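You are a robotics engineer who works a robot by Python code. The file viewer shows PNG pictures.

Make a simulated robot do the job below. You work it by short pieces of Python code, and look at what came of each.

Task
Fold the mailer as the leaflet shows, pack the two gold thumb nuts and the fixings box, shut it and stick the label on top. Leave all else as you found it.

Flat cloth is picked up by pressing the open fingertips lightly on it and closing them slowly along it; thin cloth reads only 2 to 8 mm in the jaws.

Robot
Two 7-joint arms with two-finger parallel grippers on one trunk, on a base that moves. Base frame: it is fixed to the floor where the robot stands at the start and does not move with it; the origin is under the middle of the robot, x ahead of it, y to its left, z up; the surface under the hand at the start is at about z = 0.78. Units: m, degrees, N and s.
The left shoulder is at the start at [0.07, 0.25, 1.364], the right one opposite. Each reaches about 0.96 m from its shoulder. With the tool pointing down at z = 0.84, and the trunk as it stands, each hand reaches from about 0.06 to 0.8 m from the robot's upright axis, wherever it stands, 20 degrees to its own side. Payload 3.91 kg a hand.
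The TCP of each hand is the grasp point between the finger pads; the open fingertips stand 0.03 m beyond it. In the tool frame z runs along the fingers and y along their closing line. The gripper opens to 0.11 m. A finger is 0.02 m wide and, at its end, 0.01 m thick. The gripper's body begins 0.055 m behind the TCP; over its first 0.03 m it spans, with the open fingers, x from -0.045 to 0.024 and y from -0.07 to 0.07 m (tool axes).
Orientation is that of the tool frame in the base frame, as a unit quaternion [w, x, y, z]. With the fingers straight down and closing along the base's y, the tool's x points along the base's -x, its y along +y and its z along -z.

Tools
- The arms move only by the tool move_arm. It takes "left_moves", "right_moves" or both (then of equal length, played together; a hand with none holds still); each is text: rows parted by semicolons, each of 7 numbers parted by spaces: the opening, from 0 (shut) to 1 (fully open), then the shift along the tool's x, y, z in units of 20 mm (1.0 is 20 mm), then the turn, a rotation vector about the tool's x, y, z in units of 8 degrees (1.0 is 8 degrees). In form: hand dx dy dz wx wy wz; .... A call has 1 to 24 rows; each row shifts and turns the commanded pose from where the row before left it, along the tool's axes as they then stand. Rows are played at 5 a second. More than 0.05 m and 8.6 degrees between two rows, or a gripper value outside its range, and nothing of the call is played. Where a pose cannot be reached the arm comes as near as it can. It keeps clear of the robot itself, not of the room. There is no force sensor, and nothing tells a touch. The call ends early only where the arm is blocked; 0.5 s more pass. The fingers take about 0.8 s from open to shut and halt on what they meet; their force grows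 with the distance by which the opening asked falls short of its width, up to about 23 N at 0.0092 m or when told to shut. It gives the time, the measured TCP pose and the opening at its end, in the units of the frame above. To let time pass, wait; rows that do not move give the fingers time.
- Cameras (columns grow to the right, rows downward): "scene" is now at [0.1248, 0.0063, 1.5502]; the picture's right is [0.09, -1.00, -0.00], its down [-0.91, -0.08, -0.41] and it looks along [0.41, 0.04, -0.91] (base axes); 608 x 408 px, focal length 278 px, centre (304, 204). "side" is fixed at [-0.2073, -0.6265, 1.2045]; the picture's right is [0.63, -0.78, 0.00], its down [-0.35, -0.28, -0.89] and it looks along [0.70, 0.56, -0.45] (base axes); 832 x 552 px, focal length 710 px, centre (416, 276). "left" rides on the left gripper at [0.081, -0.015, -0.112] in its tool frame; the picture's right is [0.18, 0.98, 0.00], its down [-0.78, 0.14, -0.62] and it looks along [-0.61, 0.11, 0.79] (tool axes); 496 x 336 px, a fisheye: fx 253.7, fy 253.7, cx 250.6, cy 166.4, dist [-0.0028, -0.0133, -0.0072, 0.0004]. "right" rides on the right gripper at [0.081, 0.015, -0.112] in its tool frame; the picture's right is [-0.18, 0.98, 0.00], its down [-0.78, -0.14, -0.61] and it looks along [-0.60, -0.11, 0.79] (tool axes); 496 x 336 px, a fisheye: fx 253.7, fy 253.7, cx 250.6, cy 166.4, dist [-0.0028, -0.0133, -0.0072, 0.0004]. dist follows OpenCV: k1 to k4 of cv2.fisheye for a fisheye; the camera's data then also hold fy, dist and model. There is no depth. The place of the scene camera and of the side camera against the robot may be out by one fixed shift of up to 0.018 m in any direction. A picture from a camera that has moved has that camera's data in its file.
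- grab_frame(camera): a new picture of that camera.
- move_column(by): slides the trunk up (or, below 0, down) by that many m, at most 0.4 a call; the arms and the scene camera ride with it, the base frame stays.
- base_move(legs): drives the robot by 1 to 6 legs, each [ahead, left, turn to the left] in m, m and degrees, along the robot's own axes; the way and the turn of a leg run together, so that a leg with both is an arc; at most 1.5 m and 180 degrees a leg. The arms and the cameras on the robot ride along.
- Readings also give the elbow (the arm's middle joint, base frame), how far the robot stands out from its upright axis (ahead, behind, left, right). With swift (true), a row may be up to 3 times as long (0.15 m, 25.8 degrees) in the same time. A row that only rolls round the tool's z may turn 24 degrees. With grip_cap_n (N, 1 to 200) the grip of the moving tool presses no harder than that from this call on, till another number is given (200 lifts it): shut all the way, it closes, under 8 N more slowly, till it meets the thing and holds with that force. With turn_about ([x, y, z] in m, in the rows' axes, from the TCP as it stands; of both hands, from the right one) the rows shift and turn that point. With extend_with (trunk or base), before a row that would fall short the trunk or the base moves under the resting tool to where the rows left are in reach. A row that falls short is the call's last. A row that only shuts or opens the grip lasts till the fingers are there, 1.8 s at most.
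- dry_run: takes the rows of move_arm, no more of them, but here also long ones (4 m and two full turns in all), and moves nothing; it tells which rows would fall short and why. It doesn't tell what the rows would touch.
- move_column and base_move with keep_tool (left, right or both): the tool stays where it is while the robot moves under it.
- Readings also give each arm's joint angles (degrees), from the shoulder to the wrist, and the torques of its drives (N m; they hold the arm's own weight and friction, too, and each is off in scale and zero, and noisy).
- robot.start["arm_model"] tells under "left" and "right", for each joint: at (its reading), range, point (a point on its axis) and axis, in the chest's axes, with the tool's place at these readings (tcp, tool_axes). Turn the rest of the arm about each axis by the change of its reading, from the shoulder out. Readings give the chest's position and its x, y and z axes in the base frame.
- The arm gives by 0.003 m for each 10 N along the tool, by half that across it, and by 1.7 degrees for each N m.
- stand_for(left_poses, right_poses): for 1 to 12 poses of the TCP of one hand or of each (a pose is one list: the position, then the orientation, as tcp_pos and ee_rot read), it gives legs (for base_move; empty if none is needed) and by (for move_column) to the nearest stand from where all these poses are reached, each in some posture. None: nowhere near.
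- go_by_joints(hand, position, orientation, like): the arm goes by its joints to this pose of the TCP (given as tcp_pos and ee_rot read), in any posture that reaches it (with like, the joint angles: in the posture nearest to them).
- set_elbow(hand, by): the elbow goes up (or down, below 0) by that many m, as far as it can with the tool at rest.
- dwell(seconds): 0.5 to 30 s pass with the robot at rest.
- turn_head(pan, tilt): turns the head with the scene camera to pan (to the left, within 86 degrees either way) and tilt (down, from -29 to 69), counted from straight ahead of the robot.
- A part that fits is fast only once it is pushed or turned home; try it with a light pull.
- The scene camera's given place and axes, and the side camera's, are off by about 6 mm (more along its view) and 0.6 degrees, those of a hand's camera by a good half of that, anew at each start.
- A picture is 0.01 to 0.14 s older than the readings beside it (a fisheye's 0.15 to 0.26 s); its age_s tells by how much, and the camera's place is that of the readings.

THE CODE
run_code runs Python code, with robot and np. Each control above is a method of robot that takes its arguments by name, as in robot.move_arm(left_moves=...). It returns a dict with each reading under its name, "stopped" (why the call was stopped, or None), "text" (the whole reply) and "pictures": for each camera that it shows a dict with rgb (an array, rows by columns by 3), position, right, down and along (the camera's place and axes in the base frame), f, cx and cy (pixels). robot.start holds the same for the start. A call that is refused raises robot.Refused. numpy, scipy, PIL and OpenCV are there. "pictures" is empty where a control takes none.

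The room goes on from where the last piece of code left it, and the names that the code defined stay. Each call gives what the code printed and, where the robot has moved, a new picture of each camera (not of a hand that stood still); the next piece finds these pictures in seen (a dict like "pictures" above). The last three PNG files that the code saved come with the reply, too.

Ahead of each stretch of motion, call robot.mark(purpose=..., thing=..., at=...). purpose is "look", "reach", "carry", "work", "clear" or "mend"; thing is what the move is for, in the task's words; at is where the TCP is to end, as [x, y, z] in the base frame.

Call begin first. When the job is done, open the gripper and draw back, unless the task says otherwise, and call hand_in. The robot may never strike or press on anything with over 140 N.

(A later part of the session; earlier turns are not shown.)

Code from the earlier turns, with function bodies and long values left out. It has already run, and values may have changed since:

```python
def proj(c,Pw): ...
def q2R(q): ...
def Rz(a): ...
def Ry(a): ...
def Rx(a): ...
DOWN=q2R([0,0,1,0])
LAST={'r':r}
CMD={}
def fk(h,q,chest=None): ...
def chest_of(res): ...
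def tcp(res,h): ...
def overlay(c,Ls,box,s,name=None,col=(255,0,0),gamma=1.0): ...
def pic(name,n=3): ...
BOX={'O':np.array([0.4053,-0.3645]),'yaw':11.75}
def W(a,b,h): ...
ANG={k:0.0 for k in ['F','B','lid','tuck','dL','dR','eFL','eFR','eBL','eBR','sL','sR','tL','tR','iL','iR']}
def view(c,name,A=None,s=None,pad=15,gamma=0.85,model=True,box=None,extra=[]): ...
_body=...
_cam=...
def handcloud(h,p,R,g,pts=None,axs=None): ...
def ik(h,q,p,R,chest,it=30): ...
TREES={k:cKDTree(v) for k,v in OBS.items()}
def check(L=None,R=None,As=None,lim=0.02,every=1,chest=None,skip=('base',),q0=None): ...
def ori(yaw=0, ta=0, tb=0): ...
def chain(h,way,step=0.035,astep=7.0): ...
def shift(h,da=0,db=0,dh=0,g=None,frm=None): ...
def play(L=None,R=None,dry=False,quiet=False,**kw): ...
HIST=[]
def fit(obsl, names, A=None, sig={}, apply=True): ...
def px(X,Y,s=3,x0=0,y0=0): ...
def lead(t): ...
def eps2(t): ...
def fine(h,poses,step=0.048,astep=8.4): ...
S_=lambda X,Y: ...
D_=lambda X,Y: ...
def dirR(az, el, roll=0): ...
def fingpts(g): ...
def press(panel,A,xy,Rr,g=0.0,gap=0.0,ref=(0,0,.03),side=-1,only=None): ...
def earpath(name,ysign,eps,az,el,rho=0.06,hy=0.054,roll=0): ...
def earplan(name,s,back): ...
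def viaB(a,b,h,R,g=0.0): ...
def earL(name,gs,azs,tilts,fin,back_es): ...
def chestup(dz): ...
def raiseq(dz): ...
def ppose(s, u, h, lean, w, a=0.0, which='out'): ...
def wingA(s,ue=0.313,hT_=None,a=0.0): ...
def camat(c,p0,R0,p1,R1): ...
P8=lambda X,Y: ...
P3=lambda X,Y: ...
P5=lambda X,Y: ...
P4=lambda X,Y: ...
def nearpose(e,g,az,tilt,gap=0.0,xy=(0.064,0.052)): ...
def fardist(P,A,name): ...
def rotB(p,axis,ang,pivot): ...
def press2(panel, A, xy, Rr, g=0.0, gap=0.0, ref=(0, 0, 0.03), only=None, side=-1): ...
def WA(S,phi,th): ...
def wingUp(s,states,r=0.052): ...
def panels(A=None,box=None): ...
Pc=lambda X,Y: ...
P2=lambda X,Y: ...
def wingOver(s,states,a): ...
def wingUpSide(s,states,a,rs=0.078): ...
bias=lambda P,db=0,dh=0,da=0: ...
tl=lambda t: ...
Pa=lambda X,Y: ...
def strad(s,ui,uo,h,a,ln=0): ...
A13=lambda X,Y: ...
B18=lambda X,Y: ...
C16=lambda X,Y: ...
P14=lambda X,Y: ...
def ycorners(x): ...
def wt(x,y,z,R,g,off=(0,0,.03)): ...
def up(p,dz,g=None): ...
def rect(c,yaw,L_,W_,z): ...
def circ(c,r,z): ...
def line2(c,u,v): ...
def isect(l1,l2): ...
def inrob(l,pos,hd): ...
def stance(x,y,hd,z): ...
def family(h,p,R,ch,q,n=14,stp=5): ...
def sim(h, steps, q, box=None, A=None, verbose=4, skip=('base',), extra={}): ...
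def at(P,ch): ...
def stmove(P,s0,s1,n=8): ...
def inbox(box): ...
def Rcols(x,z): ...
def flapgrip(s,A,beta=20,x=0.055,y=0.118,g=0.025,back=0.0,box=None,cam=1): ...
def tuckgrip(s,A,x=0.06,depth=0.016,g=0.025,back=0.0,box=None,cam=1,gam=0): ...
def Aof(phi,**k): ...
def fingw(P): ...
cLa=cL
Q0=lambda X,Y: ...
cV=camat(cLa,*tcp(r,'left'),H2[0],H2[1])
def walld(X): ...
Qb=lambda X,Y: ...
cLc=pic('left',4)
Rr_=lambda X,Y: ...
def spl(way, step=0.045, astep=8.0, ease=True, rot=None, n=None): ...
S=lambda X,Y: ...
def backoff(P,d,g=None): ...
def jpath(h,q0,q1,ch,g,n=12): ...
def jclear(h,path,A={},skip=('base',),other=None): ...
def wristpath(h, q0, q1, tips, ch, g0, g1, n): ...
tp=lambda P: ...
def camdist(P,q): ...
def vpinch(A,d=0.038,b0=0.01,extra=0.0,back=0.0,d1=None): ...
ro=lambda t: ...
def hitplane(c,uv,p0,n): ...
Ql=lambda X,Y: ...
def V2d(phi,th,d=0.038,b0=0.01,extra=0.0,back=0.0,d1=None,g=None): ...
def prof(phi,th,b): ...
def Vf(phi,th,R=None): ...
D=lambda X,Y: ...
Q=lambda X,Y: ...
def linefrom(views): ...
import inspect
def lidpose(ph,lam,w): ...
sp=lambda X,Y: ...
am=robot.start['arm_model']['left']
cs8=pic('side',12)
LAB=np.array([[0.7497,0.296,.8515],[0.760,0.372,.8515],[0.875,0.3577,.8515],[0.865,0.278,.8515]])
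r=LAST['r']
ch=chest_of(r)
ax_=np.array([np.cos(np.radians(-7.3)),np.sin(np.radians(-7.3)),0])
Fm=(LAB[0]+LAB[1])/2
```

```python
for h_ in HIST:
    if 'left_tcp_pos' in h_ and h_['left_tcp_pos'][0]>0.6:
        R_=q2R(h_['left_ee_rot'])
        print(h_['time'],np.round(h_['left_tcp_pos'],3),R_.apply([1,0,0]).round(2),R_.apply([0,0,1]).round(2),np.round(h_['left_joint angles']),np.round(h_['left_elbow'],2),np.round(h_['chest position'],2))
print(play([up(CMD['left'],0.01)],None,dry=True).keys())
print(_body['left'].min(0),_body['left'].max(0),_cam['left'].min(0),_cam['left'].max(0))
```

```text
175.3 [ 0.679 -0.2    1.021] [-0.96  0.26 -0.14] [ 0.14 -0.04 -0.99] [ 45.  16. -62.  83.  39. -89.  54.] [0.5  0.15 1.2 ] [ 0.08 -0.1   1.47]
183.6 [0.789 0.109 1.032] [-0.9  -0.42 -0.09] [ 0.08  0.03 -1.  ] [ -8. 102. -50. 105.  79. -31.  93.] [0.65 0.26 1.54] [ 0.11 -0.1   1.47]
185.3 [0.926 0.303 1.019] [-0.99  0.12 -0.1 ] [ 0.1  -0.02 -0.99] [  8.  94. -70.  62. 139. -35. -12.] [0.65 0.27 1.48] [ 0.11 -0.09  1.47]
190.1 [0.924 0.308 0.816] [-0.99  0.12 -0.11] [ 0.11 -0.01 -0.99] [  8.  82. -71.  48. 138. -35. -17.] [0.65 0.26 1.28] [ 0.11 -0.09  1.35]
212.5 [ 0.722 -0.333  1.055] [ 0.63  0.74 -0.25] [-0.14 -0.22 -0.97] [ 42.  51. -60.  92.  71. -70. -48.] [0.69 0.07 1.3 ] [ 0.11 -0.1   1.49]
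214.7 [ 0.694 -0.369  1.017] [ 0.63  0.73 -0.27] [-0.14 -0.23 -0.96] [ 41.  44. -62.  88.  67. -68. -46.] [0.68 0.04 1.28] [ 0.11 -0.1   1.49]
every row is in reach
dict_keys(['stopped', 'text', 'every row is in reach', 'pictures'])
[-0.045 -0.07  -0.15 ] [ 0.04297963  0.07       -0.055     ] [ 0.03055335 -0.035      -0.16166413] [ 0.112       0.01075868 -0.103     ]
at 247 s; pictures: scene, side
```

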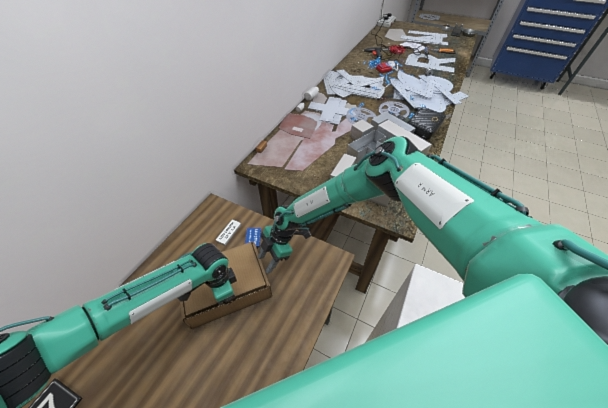

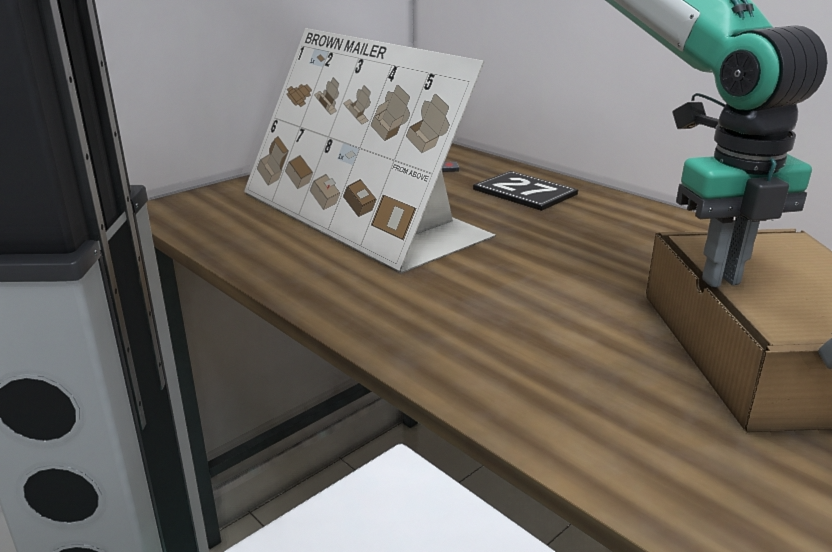

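```python
p_,R_=tcp(LAST['r'],'left')
Ls=[p_+R_.apply(np.array([[-.03,-.07,z],[.03,-.07,z],[.03,.07,z],[-.03,.07,z],[-.03,-.07,z]])) for z in (-.055,-.085,-.11)]
overlay(cs8,Ls,(640,10,832,300),4,'a.png',gamma=0.8)
def Rlab(lean=4,pitch=8,az=-7.3):
    # camera toward +x; top leans away from the wall by lean, toward +x by pitch
    return Rz(az)*Rx(lean)*Ry(pitch)*Rz(180)*DOWN
for lean,pitch in [(4,0),(4,8),(4,15)]:
    Rg=Rlab(lean,pitch); print(lean,pitch,Rg.apply([0,0,1]).round(2))
    P=wt(*(Fm+0.013*ax_+[0,0,-0.011]),Rg,0.88)
    fam=family('left',P[0],P[1],ch,[10,80,-90,62,-15,20,-34])
    for q,pts,axs in fam[::4]:
        cl_=handcloud('left',*P,pts,axs)
        print('  ',q.round(0),pts[3].round(2),{k:(round(TREES['leaflet'].query(X)[0].min()*1e3),round(walld(X)*1e3)) for k,X in cl_.items()})
```

```text
4 0 [ 0.01  0.07 -1.  ]
   [  48.   76. -146.   64.   16.   15.  -52.] [0.68 0.22 1.41] {'fing': (78, 22), 'body': (70, 21), 'cam': (143, 59), 'arm': (35, 26)}
   [  35.   79. -126.   64.   -9.   14.  -33.] [0.66 0.24 1.41] {'fing': (78, 22), 'body': (70, 21), 'cam': (143, 59), 'arm': (41, 26)}
   [  16.   80. -101.   64.  -29.   16.  -19.] [0.65 0.26 1.41] {'fing': (78, 22), 'body': (70, 21), 'cam': (143, 59), 'arm': (52, 31)}
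   [ -6.  80. -73.  64. -45.  18.  -8.] [0.63 0.28 1.4 ] {'fing': (78, 22), 'body': (70, 21), 'cam': (143, 59), 'arm': (56, 38)}
   [-27.  78. -45.  64. -61.  22.   1.] [0.61 0.3  1.4 ] {'fing': (78, 22), 'body': (70, 21), 'cam': (143, 59), 'arm': (54, 42)}
   [-42.  71. -16.  64. -80.  30.   7.] [0.57 0.32 1.38] {'fing': (78, 22), 'body': (70, 21), 'cam': (143, 59), 'arm': (50, 34)}
4 8 [-0.13  0.09 -0.99]
   [  46.   74. -144.   58.   -4.   25.  -32.] [0.68 0.21 1.39] {'fing': (79, 22), 'body': (94, 20), 'cam': (168, 57), 'arm': (70, 26)}
   [  30.   77. -118.   58.  -25.   27.  -19.] [0.66 0.24 1.4 ] {'fing': (79, 22), 'body': (94, 20), 'cam': (168, 57), 'arm': (81, 30)}
   [  9.  78. -89.  58. -41.  29. -11.] [0.65 0.26 1.39] {'fing': (79, 22), 'body': (94, 20), 'cam': (168, 57), 'arm': (82, 35)}
   [-12.  77. -59.  58. -55.  33.  -4.] [0.62 0.28 1.38] {'fing': (79, 22), 'body': (94, 20), 'cam': (168, 57), 'arm': (79, 40)}
   [-30.  72. -29.  58. -72.  40.   1.] [0.59 0.3  1.37] {'fing': (79, 22), 'body': (94, 20), 'cam': (168, 57), 'arm': (73, 41)}
4 15 [-0.25  0.1  -0.96]
   [  43.   71. -142.   51.   -8.   36.  -26.] [0.68 0.2  1.38] {'fing': (80, 22), 'body': (115, 20), 'cam': (189, 56), 'arm': (100, 26)}
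   [  28.   75. -114.   51.  -29.   38.  -16.] [0.66 0.23 1.38] {'fing': (80, 22), 'body': (115, 20), 'cam': (189, 56), 'arm': (103, 31)}
   [  8.  75. -84.  51. -45.  41. -10.] [0.64 0.25 1.37] {'fing': (80, 22), 'body': (115, 20), 'cam': (189, 56), 'arm': (98, 35)}
   [-11.  73. -53.  51. -61.  46.  -4.] [0.62 0.28 1.36] {'fing': (80, 22), 'body': (115, 20), 'cam': (189, 56), 'arm': (92, 39)}
   [-25.  67. -23.  51. -80.  54.  -1.] [0.58 0.3  1.34] {'fing': (80, 22), 'body': (115, 20), 'cam': (189, 56), 'arm': (81, 41)}
at 247 s; pictures: a.png
```

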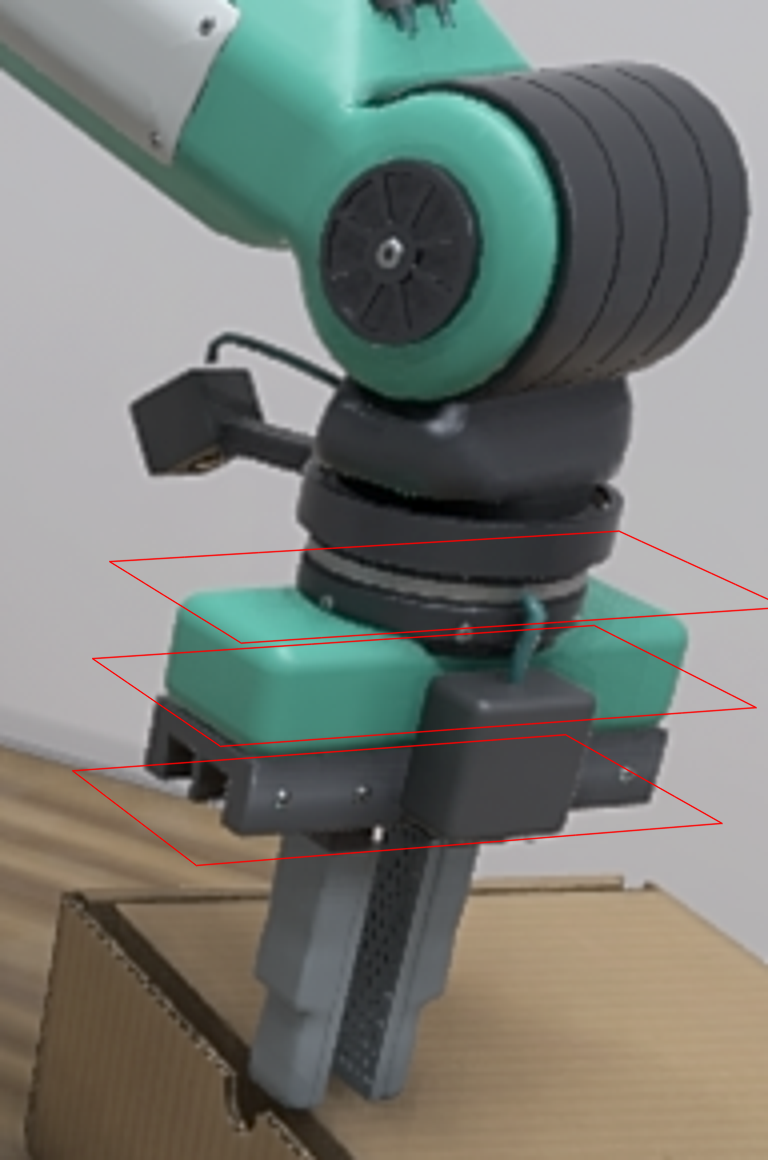

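```python
r=LAST['r']; ch=chest_of(r)
Lup=up(CMD['left'],0.07)
L=chain('left',[up(CMD['left'],0.015),Lup],step=0.03)
PR=CMD['right']
Rrest=[W(-0.06,-0.25,0.24),ori(90,0,22),PR[2]]
R=spl([PR,shift('right',0,-0.012,0.025),shift('right',-0.01,-0.04,0.07),Rrest])
print(len(L),len(R))
qq=check(L,R,lim=0.03,skip=('base','lid','tuck','dL','dR','F','sR','tR','iR','eFR','eBR'))
print(np.linalg.norm(fk('right',qq['right'],ch)[2][3]-np.array([-0.207,-0.627,1.2045])))
play(L,R,dry=True)
Rg=Rlab(2,10)
Pg=wt(*(Fm+0.013*ax_+[0,0,-0.011]),Rg,0.87); Ppre=up(Pg,0.075)
fam=family('left',Ppre[0],Ppre[1],ch,[10,80,-90,62,-35,30,-14])
for q,pts,axs in fam[::2]: print(q.round(0),pts[3].round(2))
q1=min(fam,key=lambda o:abs(o[0][2]+80))[0]
for P,q,pts,axs in jpath('left',qq['left'],q1,ch,0.87,12):
    cl_=handcloud('left',*P,pts,axs)
    print(P[0].round(2),P[1].apply([0,0,1]).round(2),q.round(0),{k:(round(TREES['leaflet'].query(X)[0].min()*1e3),round(walld(X)*1e3)) for k,X in cl_.items()})
```

```text
3 4
left q [ 52.  23. -87.  85.  55. -77. -15.] elbow [ 0.64  -0.118  1.26 ]
right q [  93.   30. -143.   93.  -60.   21.  124.] elbow [ 0.051 -0.702  1.491]
clear
0.39300968521203317
every row is in reach
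[  62.   88. -142.   69.  -38.   32.  -12.] [0.65 0.27 1.47]
[  48.   89. -127.   69.  -39.   32.  -12.] [0.65 0.27 1.47]
[  34.   89. -113.   69.  -40.   32.  -11.] [0.65 0.27 1.46]
[ 20.  89. -98.  69. -41.  33. -11.] [0.65 0.28 1.46]
[  6.  89. -84.  69. -41.  33. -10.] [0.65 0.28 1.46]
[ -8.  89. -70.  69. -42.  33. -10.] [0.65 0.28 1.46]
[-22.  89. -55.  69. -43.  33. -10.] [0.64 0.28 1.46]
[-35.  88. -41.  69. -44.  34.  -9.] [0.64 0.28 1.46]
[-49.  88. -26.  69. -46.  34.  -8.] [0.64 0.28 1.46]
[-61.  86. -12.  69. -51.  36.  -5.] [0.63 0.29 1.46]
[ 0.56 -0.42  0.93] [ 0.08 -0.08 -0.99] [ 48.  28. -86.  84.  47. -68. -15.] {'fing': (299, 285), 'body': (277, 279), 'cam': (219, 296), 'arm': (124, 214)}
[ 0.61 -0.38  0.89] [ 0.16 -0.16 -0.97] [ 43.  34. -85.  82.  39. -59. -14.] {'fing': (259, 237), 'body': (227, 237), 'cam': (174, 260), 'arm': (101, 215)}
[ 0.66 -0.33  0.86] [ 0.23 -0.23 -0.94] [ 39.  39. -84.  81.  31. -50. -14.] {'fing': (215, 196), 'body': (182, 201), 'cam': (150, 226), 'arm': (65, 218)}
[ 0.7  -0.28  0.84] [ 0.3  -0.28 -0.91] [ 34.  45. -84.  80.  23. -41. -13.] {'fing': (153, 163), 'body': (143, 174), 'cam': (149, 194), 'arm': (35, 213)}
[ 0.74 -0.21  0.82] [ 0.33 -0.33 -0.88] [ 30.  50. -83.  78.  15. -31. -13.] {'fing': (100, 140), 'body': (94, 154), 'cam': (149, 167), 'arm': (27, 194)}
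[ 0.76 -0.14  0.82] [ 0.34 -0.36 -0.87] [ 26.  56. -82.  77.   7. -22. -13.] {'fing': (77, 128), 'body': (62, 143), 'cam': (158, 143), 'arm': (32, 180)}
[ 0.78 -0.07  0.82] [ 0.31 -0.38 -0.87] [ 21.  61. -81.  76.  -1. -13. -12.] {'fing': (85, 127), 'body': (63, 140), 'cam': (172, 125), 'arm': (37, 158)}
[0.78 0.   0.82] [ 0.25 -0.37 -0.89] [ 17.  67. -80.  74.  -9.  -4. -12.] {'fing': (91, 136), 'body': (71, 144), 'cam': (176, 112), 'arm': (45, 127)}
[0.79 0.08 0.84] [ 0.17 -0.33 -0.93] [ 12.  72. -79.  73. -17.   5. -11.] {'fing': (92, 153), 'body': (89, 154), 'cam': (172, 104), 'arm': (55, 102)}
[0.78 0.16 0.86] [ 0.06 -0.25 -0.97] [  8.  78. -79.  71. -25.  15. -11.] {'fing': (90, 174), 'body': (103, 152), 'cam': (167, 101), 'arm': (61, 82)}
[0.78 0.25 0.9 ] [-0.05 -0.12 -0.99] [  4.  83. -78.  70. -34.  24. -11.] {'fing': (104, 96), 'body': (92, 84), 'cam': (166, 100), 'arm': (76, 69)}
[0.77 0.33 0.95] [-0.17  0.06 -0.98] [ -1.  89. -77.  69. -42.  33. -10.] {'fing': (123, 22), 'body': (85, 17), 'cam': (174, 53), 'arm': (119, 28)}
at 247 s; pictures: scene, side
```

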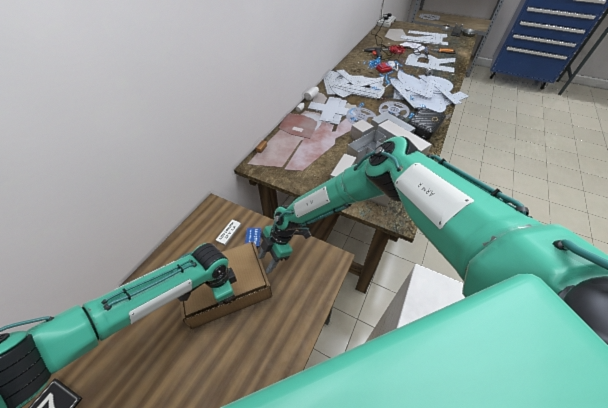

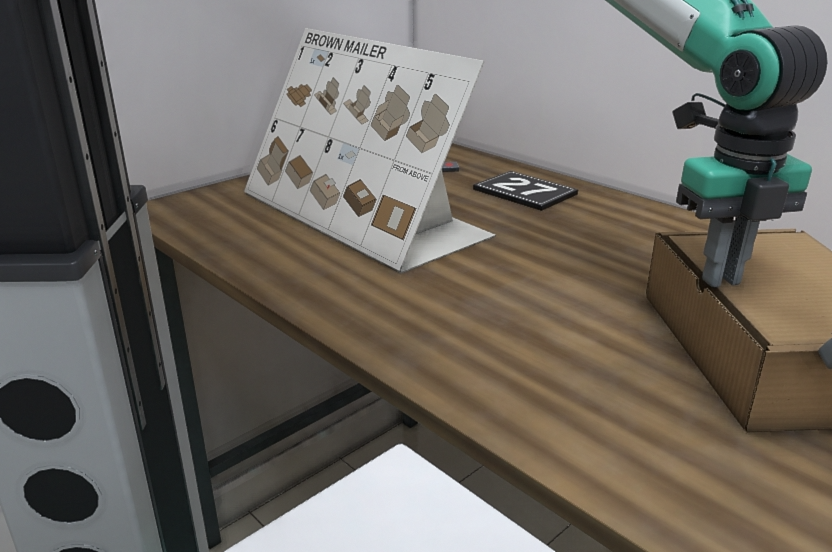

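```python
Rrest=[W(-0.04,-0.25,0.22),PR[1],1.0]
R=spl([PR,shift('right',0,-0.012,0.025),shift('right',-0.008,-0.04,0.07,g=0.7),Rrest])
L=spl([CMD['left'],up(CMD['left'],0.02),[CMD['left'][0]+[0.02,0.02,0.10],CMD['left'][1],0.4]],n=len(R))
check(L,R,lim=0.03,skip=('base','lid','tuck','dL','dR','F','sR','tR','iR','eFR','eBR'))
robot.mark(purpose='clear',thing='mailer',at=L[-1][0].tolist())
r=play(L,R); LAST['r']=r
cs=pic('side',3); cl=pic('left',3); cr=pic('right',3); cc=pic('scene',3)
view(cs,'a.png',model=False,box=(620,200,832,450),s=4)
overlay(cl,[],(0,0,496,336),3,'b.png',gamma=0.8)
overlay(cr,[],(0,0,496,336),3,'c.png',gamma=0.8);
```

```text
left q [ 54.  27. -86.  91.  57. -79. -15.] elbow [ 0.661 -0.095  1.276]
right q [  86.   31. -137.   84.  -42.   28.   95.] elbow [ 0.045 -0.702  1.452]
clear
t 248.1 chest z 1.4902
left [ 0.5269 -0.426   1.0005] err mm [ 0.2 -0.   0.1] deg [-0.1  0.  -0. ] w 0.0443 q [54.0, 27.7, -86.5, 92.5, 56.7, -79.2, -13.8] elb [0.6664, -0.0963, 1.2752] tq [20.26, 0.78, 8.27, 4.2, 0.1, -0.1, -0.02]
right [ 0.3434 -0.6362  1.0028] err mm [ 0.1 -0.1 -0.8] deg [-0.1  0.1 -0.1] w 0.1097 q [82.5, 35.3, -129.8, 85.5, -54.7, 31.2, 103.3] elb [0.0201, -0.705, 1.4316] tq [23.25, 1.18, 11.46, -0.97, 0.68, -0.23, -0.08]
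a.png box (620, 200, 832, 450) scale 4
at 248 s; pictures: scene, right, left, side, a.png, b.png, c.png
```

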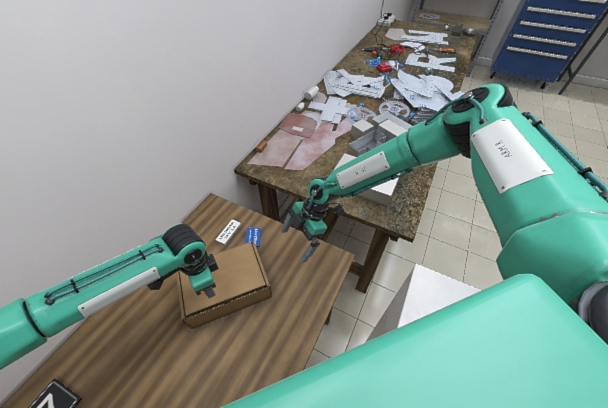

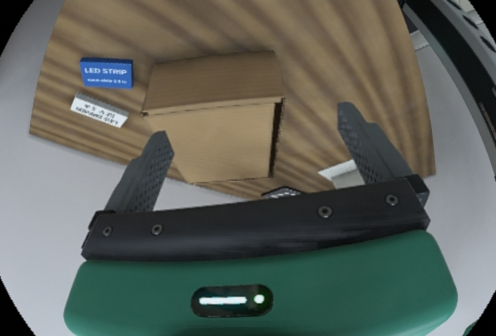

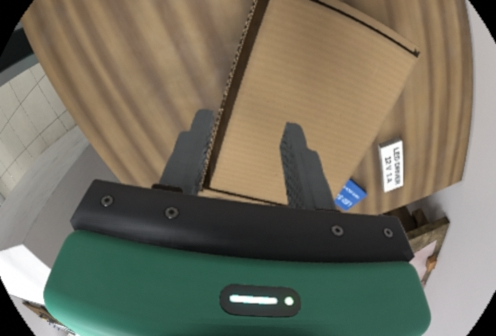

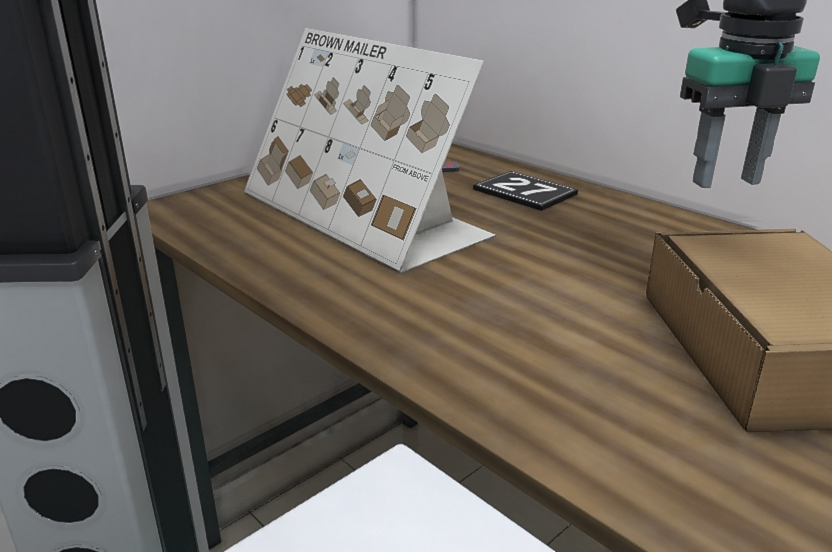

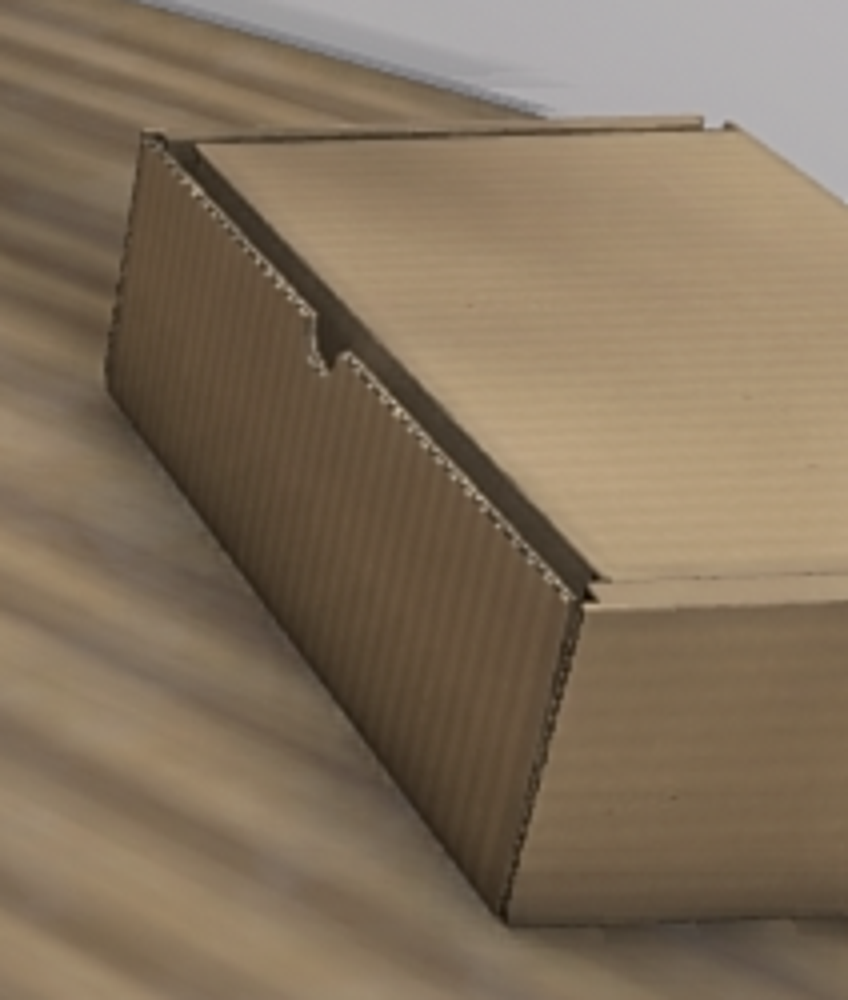

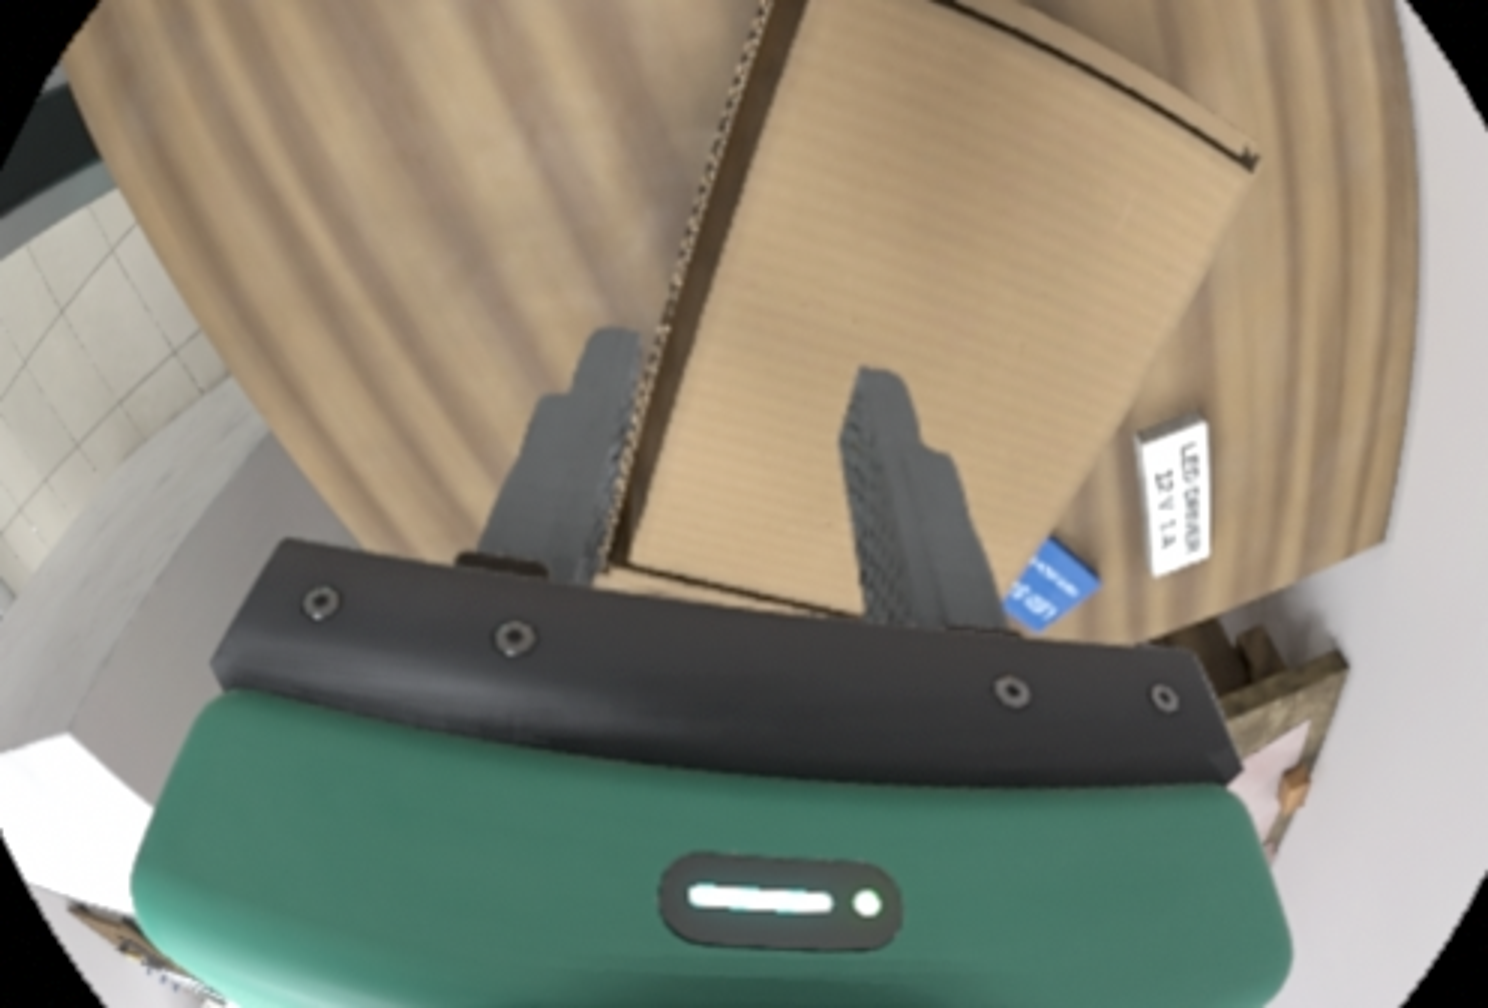

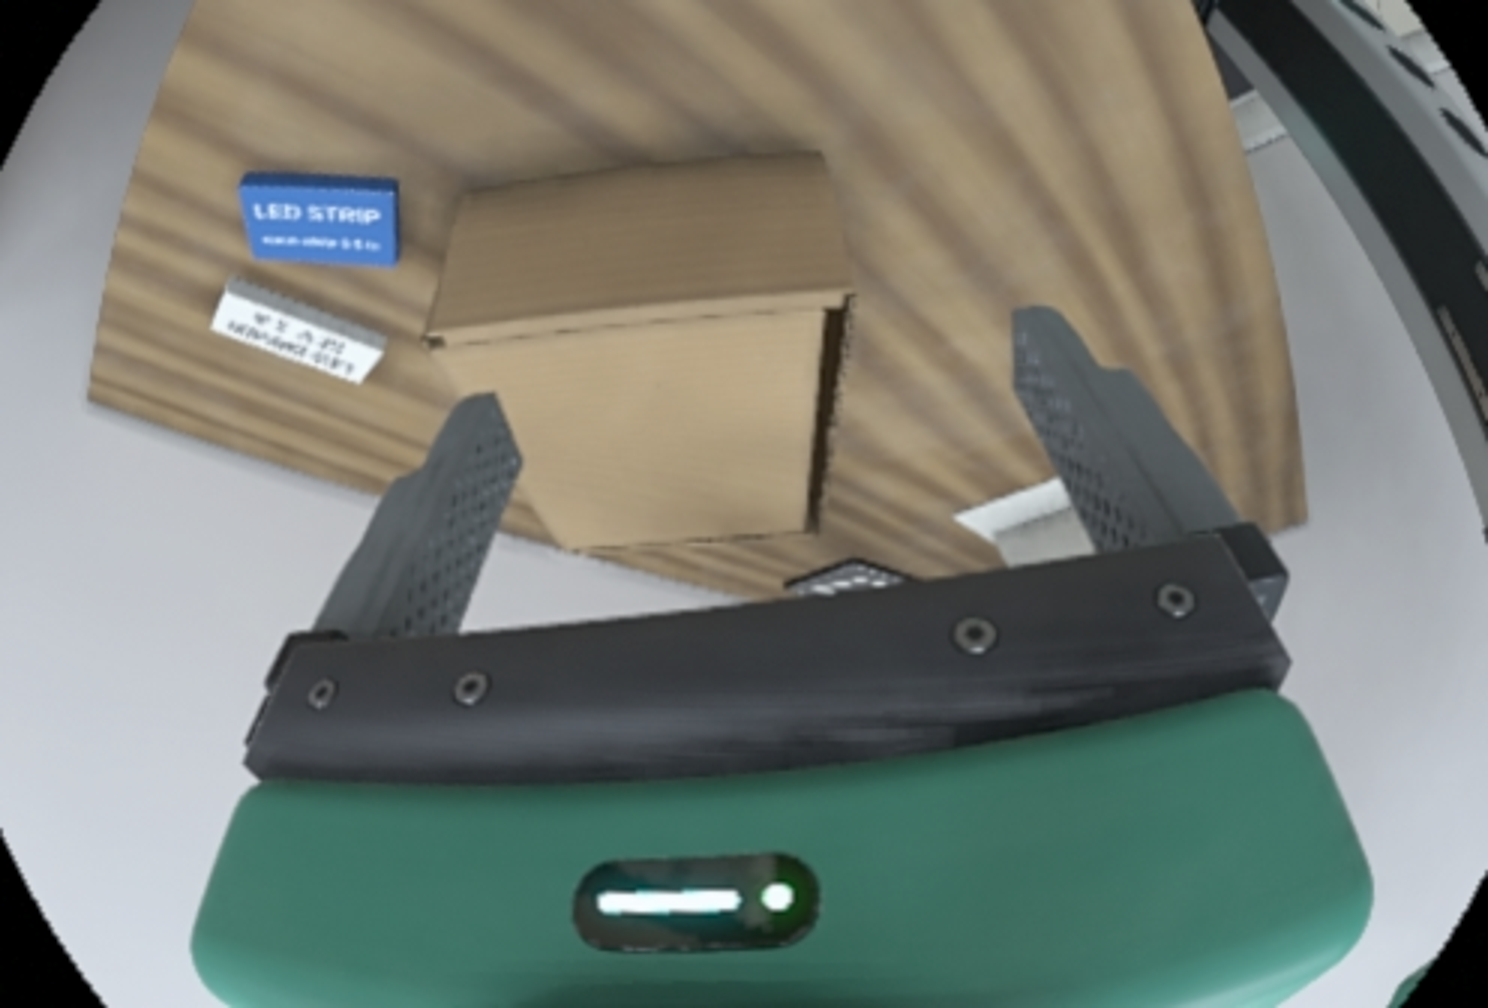

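```python
obs=[(cs,'F',(.0875,-.13),sp(146,135)),(cs,'F',(0,-.13),sp(105,383)),(cs,'F',(.0875,.13),sp(575,603)),(cs,'F',(0,.13),sp(500,922)),
(cs,'lid',(.169,-.122),sp(603,582)),(cs,'lid',(.169,.122),sp(192,143)),(cs,'lid',(0,.122),sp(735,129)),
(cl,'lid',(0,.122),px(1254,172)),(cl,'lid',(.169,-.122),px(627,562)),
(cr,'sR',(0,.0875),px(463,192)),(cr,'sR',(0,-.0875),px(822,152)),(cr,'lid',(.169,-.122),px(825,310)),(cr,'lid',(.169,.122),px(806,528)),(cr,'lid',(0,.122),px(567,549))]
fit(obs,['x','y','yaw','F','B','lid','dz'])
r=LAST['r']; ch=chest_of(r); qL=np.array(r['left_joint angles'])
Rg=Rlab(2,10)
Pg=wt(*(Fm+0.013*ax_+[0,0,-0.011]),Rg,0.87); Ppre=[Pg[0]+[0.0,-0.012,0.075],Rg,0.87]
fam=family('left',Ppre[0],Ppre[1],ch,[10,80,-90,62,-35,30,-14])
q1=min(fam,key=lambda o:abs(o[0][2]+85))[0]; print(q1.round(0))
t0=tp(CMD['left']); t1=tp(Ppre)
wp=wristpath('left',qL,q1,[t0,(0.66,-0.30,0.975),(0.775,-0.10,0.97),(0.81,0.10,0.96),(0.79,0.24,0.94),t1],ch,0.4,0.87,20)
for P,q,pts,axs in wp:
    cl_=handcloud('left',*P,pts,axs)
    print(P[0].round(2),P[1].apply([0,0,1]).round(2),q.round(0),pts[3].round(2),{k:(round(TREES['leaflet'].query(X)[0].min()*1e3),round(walld(X)*1e3)) for k,X in cl_.items()})
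L=fine('left',[w[0] for w in wp]); print(len(L))
sim('left',[(P,ch) for P in L],qL,verbose=2)
play(L,None,dry=True);
```

```text
{'x': np.float64(0.1), 'y': np.float64(0.6), 'yaw': np.float64(0.1), 'F': np.float64(0.2), 'B': np.float64(-0.1), 'lid': np.float64(0.7), 'dz': np.float64(0.8)} res [ 0.   0.7  0.6  1.9  0.   0.3 -0.6 -1.4  0.3  0.2 -0.2  1.1 -0.4  0.1
 -0.5  0.2 -0.2  0.5 -0.4  1.2  0.3  0.8  0.   0.1 -0.4  1.2 -0.4  1.3]
{'O': array([ 0.55411396, -0.49514129]), 'yaw': np.float64(-47.18622729235721)} {'F': 89, 'B': 86, 'lid': 94, 'tuck': 88, 'dL': 90, 'dR': 90, 'eFL': 90, 'eFR': 90, 'eBL': 90, 'eBR': 90, 'sL': 89, 'sR': 90, 'tL': 90, 'tR': 90, 'iL': 91, 'iR': 90, 'dz': -1}
[  8.  89. -84.  70. -44.  32.  -8.]
[ 0.56 -0.4   1.  ] [ 0.06 -0.09 -0.99] [ 53.  35. -86.  98.  52. -74. -13.] [ 0.68 -0.05  1.29] {'fing': (286, 311), 'body': (257, 282), 'cam': (207, 294), 'arm': (173, 185)}
[ 0.59 -0.37  1.  ] [ 0.1  -0.17 -0.98] [ 51.  42. -86. 102.  47. -68. -13.] [0.69 0.   1.3 ] {'fing': (246, 283), 'body': (214, 258), 'cam': (170, 272), 'arm': (167, 179)}
[ 0.62 -0.33  1.  ] [ 0.14 -0.24 -0.96] [ 49.  49. -86. 106.  42. -62. -13.] [0.7  0.04 1.31] {'fing': (209, 257), 'body': (172, 238), 'cam': (141, 253), 'arm': (156, 179)}
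[ 0.65 -0.3   1.  ] [ 0.19 -0.3  -0.94] [ 47.  55. -86. 108.  37. -57. -13.] [0.7  0.09 1.32] {'fing': (174, 235), 'body': (132, 220), 'cam': (121, 235), 'arm': (140, 182)}
[ 0.67 -0.27  1.  ] [ 0.23 -0.34 -0.91] [ 45.  60. -86. 110.  32. -51. -12.] [0.7  0.12 1.34] {'fing': (143, 213), 'body': (96, 204), 'cam': (112, 219), 'arm': (106, 189)}
[ 0.69 -0.23  1.  ] [ 0.27 -0.38 -0.89] [ 42.  66. -86. 110.  27. -46. -12.] [0.69 0.16 1.36] {'fing': (119, 193), 'body': (71, 189), 'cam': (107, 203), 'arm': (82, 180)}
[ 0.72 -0.19  1.  ] [ 0.31 -0.4  -0.86] [ 40.  70. -86. 110.  21. -40. -12.] [0.69 0.18 1.37] {'fing': (105, 174), 'body': (59, 175), 'cam': (118, 186), 'arm': (71, 152)}
[ 0.74 -0.16  1.  ] [ 0.33 -0.42 -0.85] [ 37.  75. -86. 109.  16. -35. -11.] [0.68 0.21 1.39] {'fing': (101, 159), 'body': (43, 164), 'cam': (129, 170), 'arm': (67, 128)}
[ 0.75 -0.12  1.  ] [ 0.35 -0.42 -0.84] [ 35.  79. -86. 108.  11. -29. -11.] [0.67 0.23 1.41] {'fing': (110, 147), 'body': (49, 156), 'cam': (138, 156), 'arm': (68, 109)}
[ 0.77 -0.08  0.99] [ 0.35 -0.43 -0.83] [ 32.  83. -85. 107.   6. -23. -11.] [0.67 0.25 1.43] {'fing': (118, 141), 'body': (55, 151), 'cam': (144, 145), 'arm': (69, 93)}
[ 0.78 -0.04  0.99] [ 0.34 -0.43 -0.84] [ 29.  86. -85. 105.   1. -18. -10.] [0.66 0.26 1.45] {'fing': (124, 137), 'body': (62, 148), 'cam': (151, 134), 'arm': (72, 81)}
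[0.79 0.   0.99] [ 0.33 -0.41 -0.85] [ 26.  89. -85. 102.  -4. -12. -10.] [0.65 0.27 1.47] {'fing': (130, 135), 'body': (69, 145), 'cam': (159, 123), 'arm': (77, 72)}
[0.8  0.05 0.99] [ 0.3  -0.39 -0.87] [ 24.  91. -85.  99.  -9.  -7. -10.] [0.65 0.27 1.48] {'fing': (134, 134), 'body': (75, 144), 'cam': (168, 112), 'arm': (83, 66)}
[0.8  0.09 0.99] [ 0.26 -0.36 -0.9 ] [ 21.  93. -85.  96. -14.  -1.  -9.] [0.65 0.28 1.49] {'fing': (137, 138), 'body': (81, 144), 'cam': (175, 103), 'arm': (91, 63)}
[0.8  0.13 0.99] [ 0.21 -0.32 -0.93] [ 19.  94. -85.  93. -19.   5.  -9.] [0.64 0.28 1.5 ] {'fing': (137, 145), 'body': (86, 148), 'cam': (181, 97), 'arm': (99, 61)}
[0.8  0.17 0.98] [ 0.15 -0.26 -0.95] [ 16.  95. -85.  89. -24.  10.  -9.] [0.64 0.28 1.5 ] {'fing': (134, 157), 'body': (89, 145), 'cam': (183, 94), 'arm': (105, 60)}
[0.8  0.21 0.98] [ 0.07 -0.2  -0.98] [ 14.  95. -85.  85. -29.  16.  -8.] [0.64 0.28 1.5 ] {'fing': (130, 135), 'body': (89, 113), 'cam': (184, 94), 'arm': (111, 61)}
[0.79 0.25 0.97] [-0.   -0.12 -0.99] [ 12.  94. -85.  81. -34.  21.  -8.] [0.64 0.28 1.5 ] {'fing': (126, 99), 'body': (88, 84), 'cam': (183, 94), 'arm': (115, 62)}
[0.78 0.28 0.96] [-0.09 -0.04 -1.  ] [ 10.  92. -85.  76. -39.  27.  -8.] [0.65 0.28 1.49] {'fing': (126, 66), 'body': (89, 57), 'cam': (180, 84), 'arm': (119, 59)}
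[0.77 0.32 0.95] [-0.17  0.06 -0.98] [  8.  89. -84.  70. -44.  32.  -8.] [0.65 0.27 1.47] {'fing': (125, 34), 'body': (86, 29), 'cam': (174, 65), 'arm': (120, 42)}
20
   0 [ 0.56 -0.4   1.  ] [ 53.  35. -86.  98.  52. -74. -13.] elb [ 0.68 -0.05  1.29]
   2 [ 0.62 -0.33  1.  ] [ 49.  49. -86. 106.  42. -62. -13.] elb [0.7  0.04 1.31]
   4 [ 0.67 -0.27  1.  ] [ 45.  60. -86. 110.  32. -51. -12.] elb [0.7  0.12 1.34]
   6 [ 0.72 -0.19  1.  ] [ 41.  71. -87. 110.  21. -40. -11.] elb [0.69 0.18 1.38]
   8 [ 0.75 -0.12  1.  ] [ 36.  79. -87. 108.  11. -29. -10.] elb [0.67 0.23 1.41]
   10 [ 0.78 -0.04  0.99] [ 32.  86. -89. 105.   1. -18. -10.] elb [0.66 0.26 1.45]
   12 [0.8  0.05 0.99] [ 30.  91. -91.  99.  -7.  -7. -11.] elb [0.65 0.27 1.48]
   14 [0.8  0.13 0.99] [ 10.  94. -77.  93.  -9.   4. -18.] elb [0.65 0.28 1.5 ]
   16 [0.8  0.21 0.98] [ -2.  95. -71.  85. -23.  15. -13.] elb [0.65 0.27 1.51]
   18 [0.78 0.28 0.96] [ -7.  92. -69.  76. -37.  26.  -9.] elb [0.65 0.27 1.49]
   19 [0.77 0.32 0.95] [ -8.  89. -68.  70. -45.  33.  -7.] elb [0.65 0.28 1.47]
left margins [ 58.  52.  56.  34. 112.  41. 154.] | body-leaflet 43@7; fing-wall 34@19; body-wall 29@19; arm-wall 42@19
every row is in reach
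at 248 s; pictures: scene, side
```

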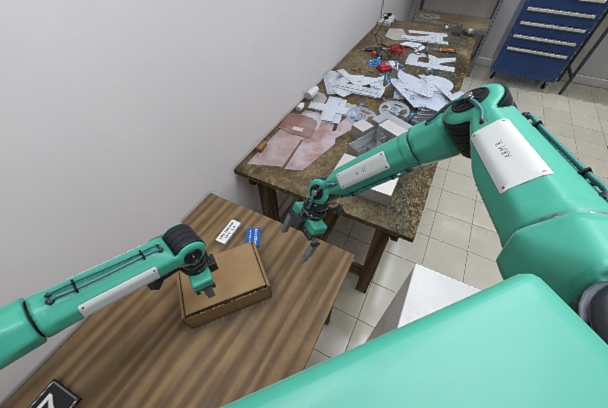

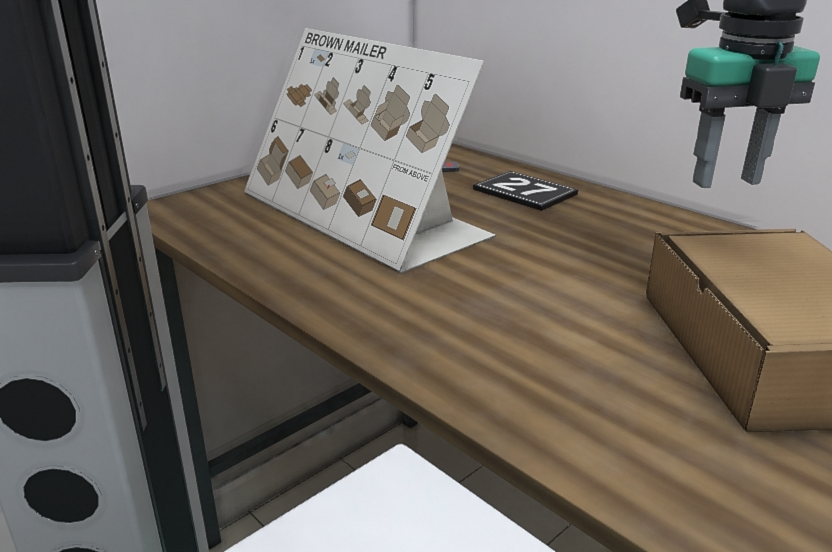

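```python
wp=wristpath('left',qL,q1,[t0,(0.68,-0.32,0.955),(0.80,-0.13,0.92),(0.835,0.08,0.91),(0.80,0.23,0.92),t1],ch,0.4,0.87,21)
for P,q,pts,axs in wp[::2]:
    cl_=handcloud('left',*P,pts,axs)
    print(P[0].round(2),P[1].apply([0,0,1]).round(2),q.round(0),pts[3].round(2),{k:(round(TREES['leaflet'].query(X)[0].min()*1e3),round(walld(X)*1e3)) for k,X in cl_.items()})
L=fine('left',[w[0] for w in wp],step=0.0495); print(len(L))
sim('left',[(P,ch) for P in L],qL,box=BOX,A=ANG,verbose=2)
play(L,None,dry=True);
```

```text
[ 0.56 -0.4   1.  ] [ 0.06 -0.08 -1.  ] [ 53.  34. -86.  96.  52. -74. -14.] [ 0.68 -0.06  1.28] {'fing': (293, 306), 'body': (263, 277), 'cam': (213, 291), 'arm': (171, 186)}
[ 0.63 -0.35  0.99] [ 0.16 -0.22 -0.96] [ 50.  45. -86. 100.  42. -63. -13.] [0.7  0.02 1.3 ] {'fing': (230, 243), 'body': (191, 224), 'cam': (158, 244), 'arm': (156, 179)}
[ 0.69 -0.3   0.98] [ 0.25 -0.31 -0.92] [ 46.  55. -86. 102.  33. -53. -12.] [0.7  0.09 1.32] {'fing': (179, 193), 'body': (126, 185), 'cam': (129, 205), 'arm': (121, 185)}
[ 0.74 -0.23  0.96] [ 0.33 -0.36 -0.87] [ 41.  63. -86. 101.  23. -42. -12.] [0.69 0.14 1.34] {'fing': (152, 150), 'body': (95, 152), 'cam': (125, 169), 'arm': (81, 191)}
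[ 0.78 -0.15  0.95] [ 0.38 -0.38 -0.84] [ 36.  70. -86.  98.  14. -31. -11.] [0.68 0.19 1.36] {'fing': (153, 119), 'body': (82, 129), 'cam': (142, 138), 'arm': (60, 149)}
[ 0.8  -0.08  0.94] [ 0.38 -0.4  -0.84] [ 30.  76. -85.  95.   4. -21. -11.] [0.67 0.22 1.39] {'fing': (168, 108), 'body': (98, 121), 'cam': (155, 115), 'arm': (60, 115)}
[0.82 0.01 0.94] [ 0.34 -0.38 -0.86] [ 25.  81. -85.  91.  -6. -10. -10.] [0.66 0.25 1.42] {'fing': (177, 105), 'body': (108, 117), 'cam': (170, 95), 'arm': (69, 92)}
[0.83 0.09 0.94] [ 0.27 -0.33 -0.9 ] [ 21.  85. -85.  86. -15.   1.  -9.] [0.66 0.26 1.44] {'fing': (177, 113), 'body': (111, 120), 'cam': (183, 80), 'arm': (83, 78)}
[0.82 0.17 0.94] [ 0.15 -0.25 -0.96] [ 16.  89. -85.  82. -25.  11.  -9.] [0.65 0.27 1.47] {'fing': (160, 141), 'body': (102, 139), 'cam': (186, 79), 'arm': (96, 68)}
[0.8  0.25 0.95] [-0.   -0.12 -0.99] [ 12.  91. -85.  77. -34.  22.  -8.] [0.65 0.28 1.48] {'fing': (138, 99), 'body': (95, 84), 'cam': (183, 88), 'arm': (109, 65)}
[0.77 0.32 0.95] [-0.17  0.06 -0.98] [  8.  89. -84.  70. -44.  32.  -8.] [0.65 0.27 1.47] {'fing': (125, 34), 'body': (86, 29), 'cam': (174, 65), 'arm': (120, 42)}
21
   0 [ 0.56 -0.4   1.  ] [ 53.  34. -86.  96.  52. -74. -13.] elb [ 0.68 -0.06  1.28]
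   2 [ 0.63 -0.35  0.99] [ 50.  45. -86. 100.  42. -63. -13.] elb [0.7  0.02 1.3 ]
   4 [ 0.69 -0.3   0.98] [ 46.  55. -86. 102.  33. -52. -12.] elb [0.7  0.09 1.32]
   6 [ 0.74 -0.23  0.96] [ 42.  63. -87. 101.  23. -42. -11.] elb [0.69 0.14 1.34]
   8 [ 0.78 -0.15  0.95] [ 37.  70. -87.  98.  13. -31. -10.] elb [0.68 0.19 1.37]
   10 [ 0.8  -0.08  0.94] [ 32.  76. -87.  95.   3. -21.  -9.] elb [0.67 0.22 1.39]
   12 [0.82 0.01 0.94] [ 27.  81. -87.  91.  -6. -10.  -9.] elb [0.66 0.25 1.42]
   14 [0.83 0.09 0.94] [ 21.  85. -86.  86. -13.   1. -12.] elb [0.66 0.26 1.44]
   16 [0.82 0.17 0.94] [ 27.  89. -96.  82. -24.  11.  -9.] elb [0.65 0.27 1.47]
   18 [0.8  0.25 0.95] [ 25.  91. -98.  77. -35.  22.  -8.] elb [0.65 0.28 1.48]
   20 [0.77 0.32 0.95] [  23.   89. -100.   70.  -43.   32.   -8.] elb [0.65 0.27 1.47]
left margins [ 87.  56.  47.  42. 112.  41. 159.] | fing-wall 34@20; body-wall 29@20; arm-wall 42@20
every row is in reach
at 248 s; pictures: scene, side
```

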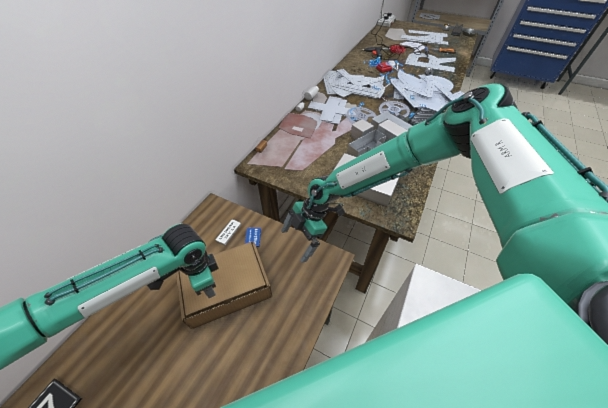

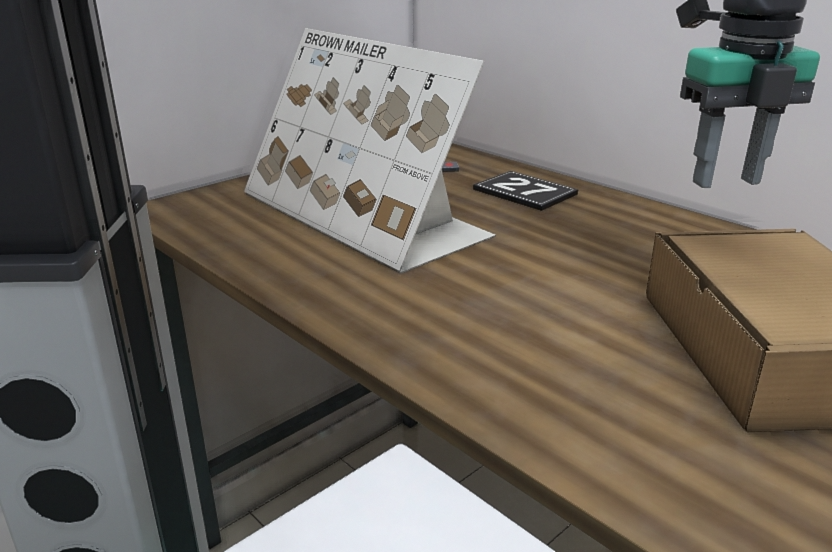

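```python
robot.mark(purpose='reach',thing='label',at=Pg[0].tolist())
r=play(L[:9],None)
ok=(not r['stopped']) and r['left_elbow'][2]>1.30
if ok:
    r=play(L[9:19],None)
LAST['r']=r
cl1=pic('left',3)
overlay(cl1,[np.r_[LAB,LAB[:1]]],(0,0,496,336),3,'b.png',gamma=0.9);
```

```text
t 251.4 chest z 1.4902
left [ 0.7762 -0.1524  0.9475] err mm [-0.4  0.4 -1.7] deg [ 0.1  0.1 -0. ] w 0.0665 q [35.6, 70.0, -85.9, 99.0, 12.8, -31.6, -10.3] elb [0.6842, 0.1901, 1.3635] tq [10.75, 15.33, 7.12, 2.75, -0.25, -0.06, -0.02]
right [ 0.3437 -0.6347  1.0037] err mm [0.4 1.4 0.1] deg [-0.1  0.1 -0.1] w 0.1097 q [82.3, 35.2, -129.7, 85.2, -54.5, 31.3, 103.1] elb [0.0199, -0.7039, 1.4343] tq [24.2, 1.95, 10.88, -0.39, 0.64, -0.31, -0.11]
t 254.4 chest z 1.4901
left [0.7973 0.2444 0.9505] err mm [ 0.8 -0.9  0.8] deg [-0.   0.1  0.3] w 0.0905 q [26.2, 91.3, -98.7, 78.1, -36.0, 21.6, -6.4] elb [0.647, 0.2767, 1.4835] tq [3.35, 24.73, 3.01, -2.63, -0.01, 0.02, 0.06]
right [ 0.3438 -0.6344  1.0038] err mm [0.5 1.7 0.2] deg [-0.1  0.1 -0.1] w 0.1097 q [82.2, 35.2, -129.6, 85.0, -54.4, 31.4, 102.9] elb [0.0215, -0.7018, 1.4332] tq [24.9, 0.53, 11.34, -0.07, 0.66, -0.28, -0.07]
at 254 s; pictures: scene, left, side, b.png
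```

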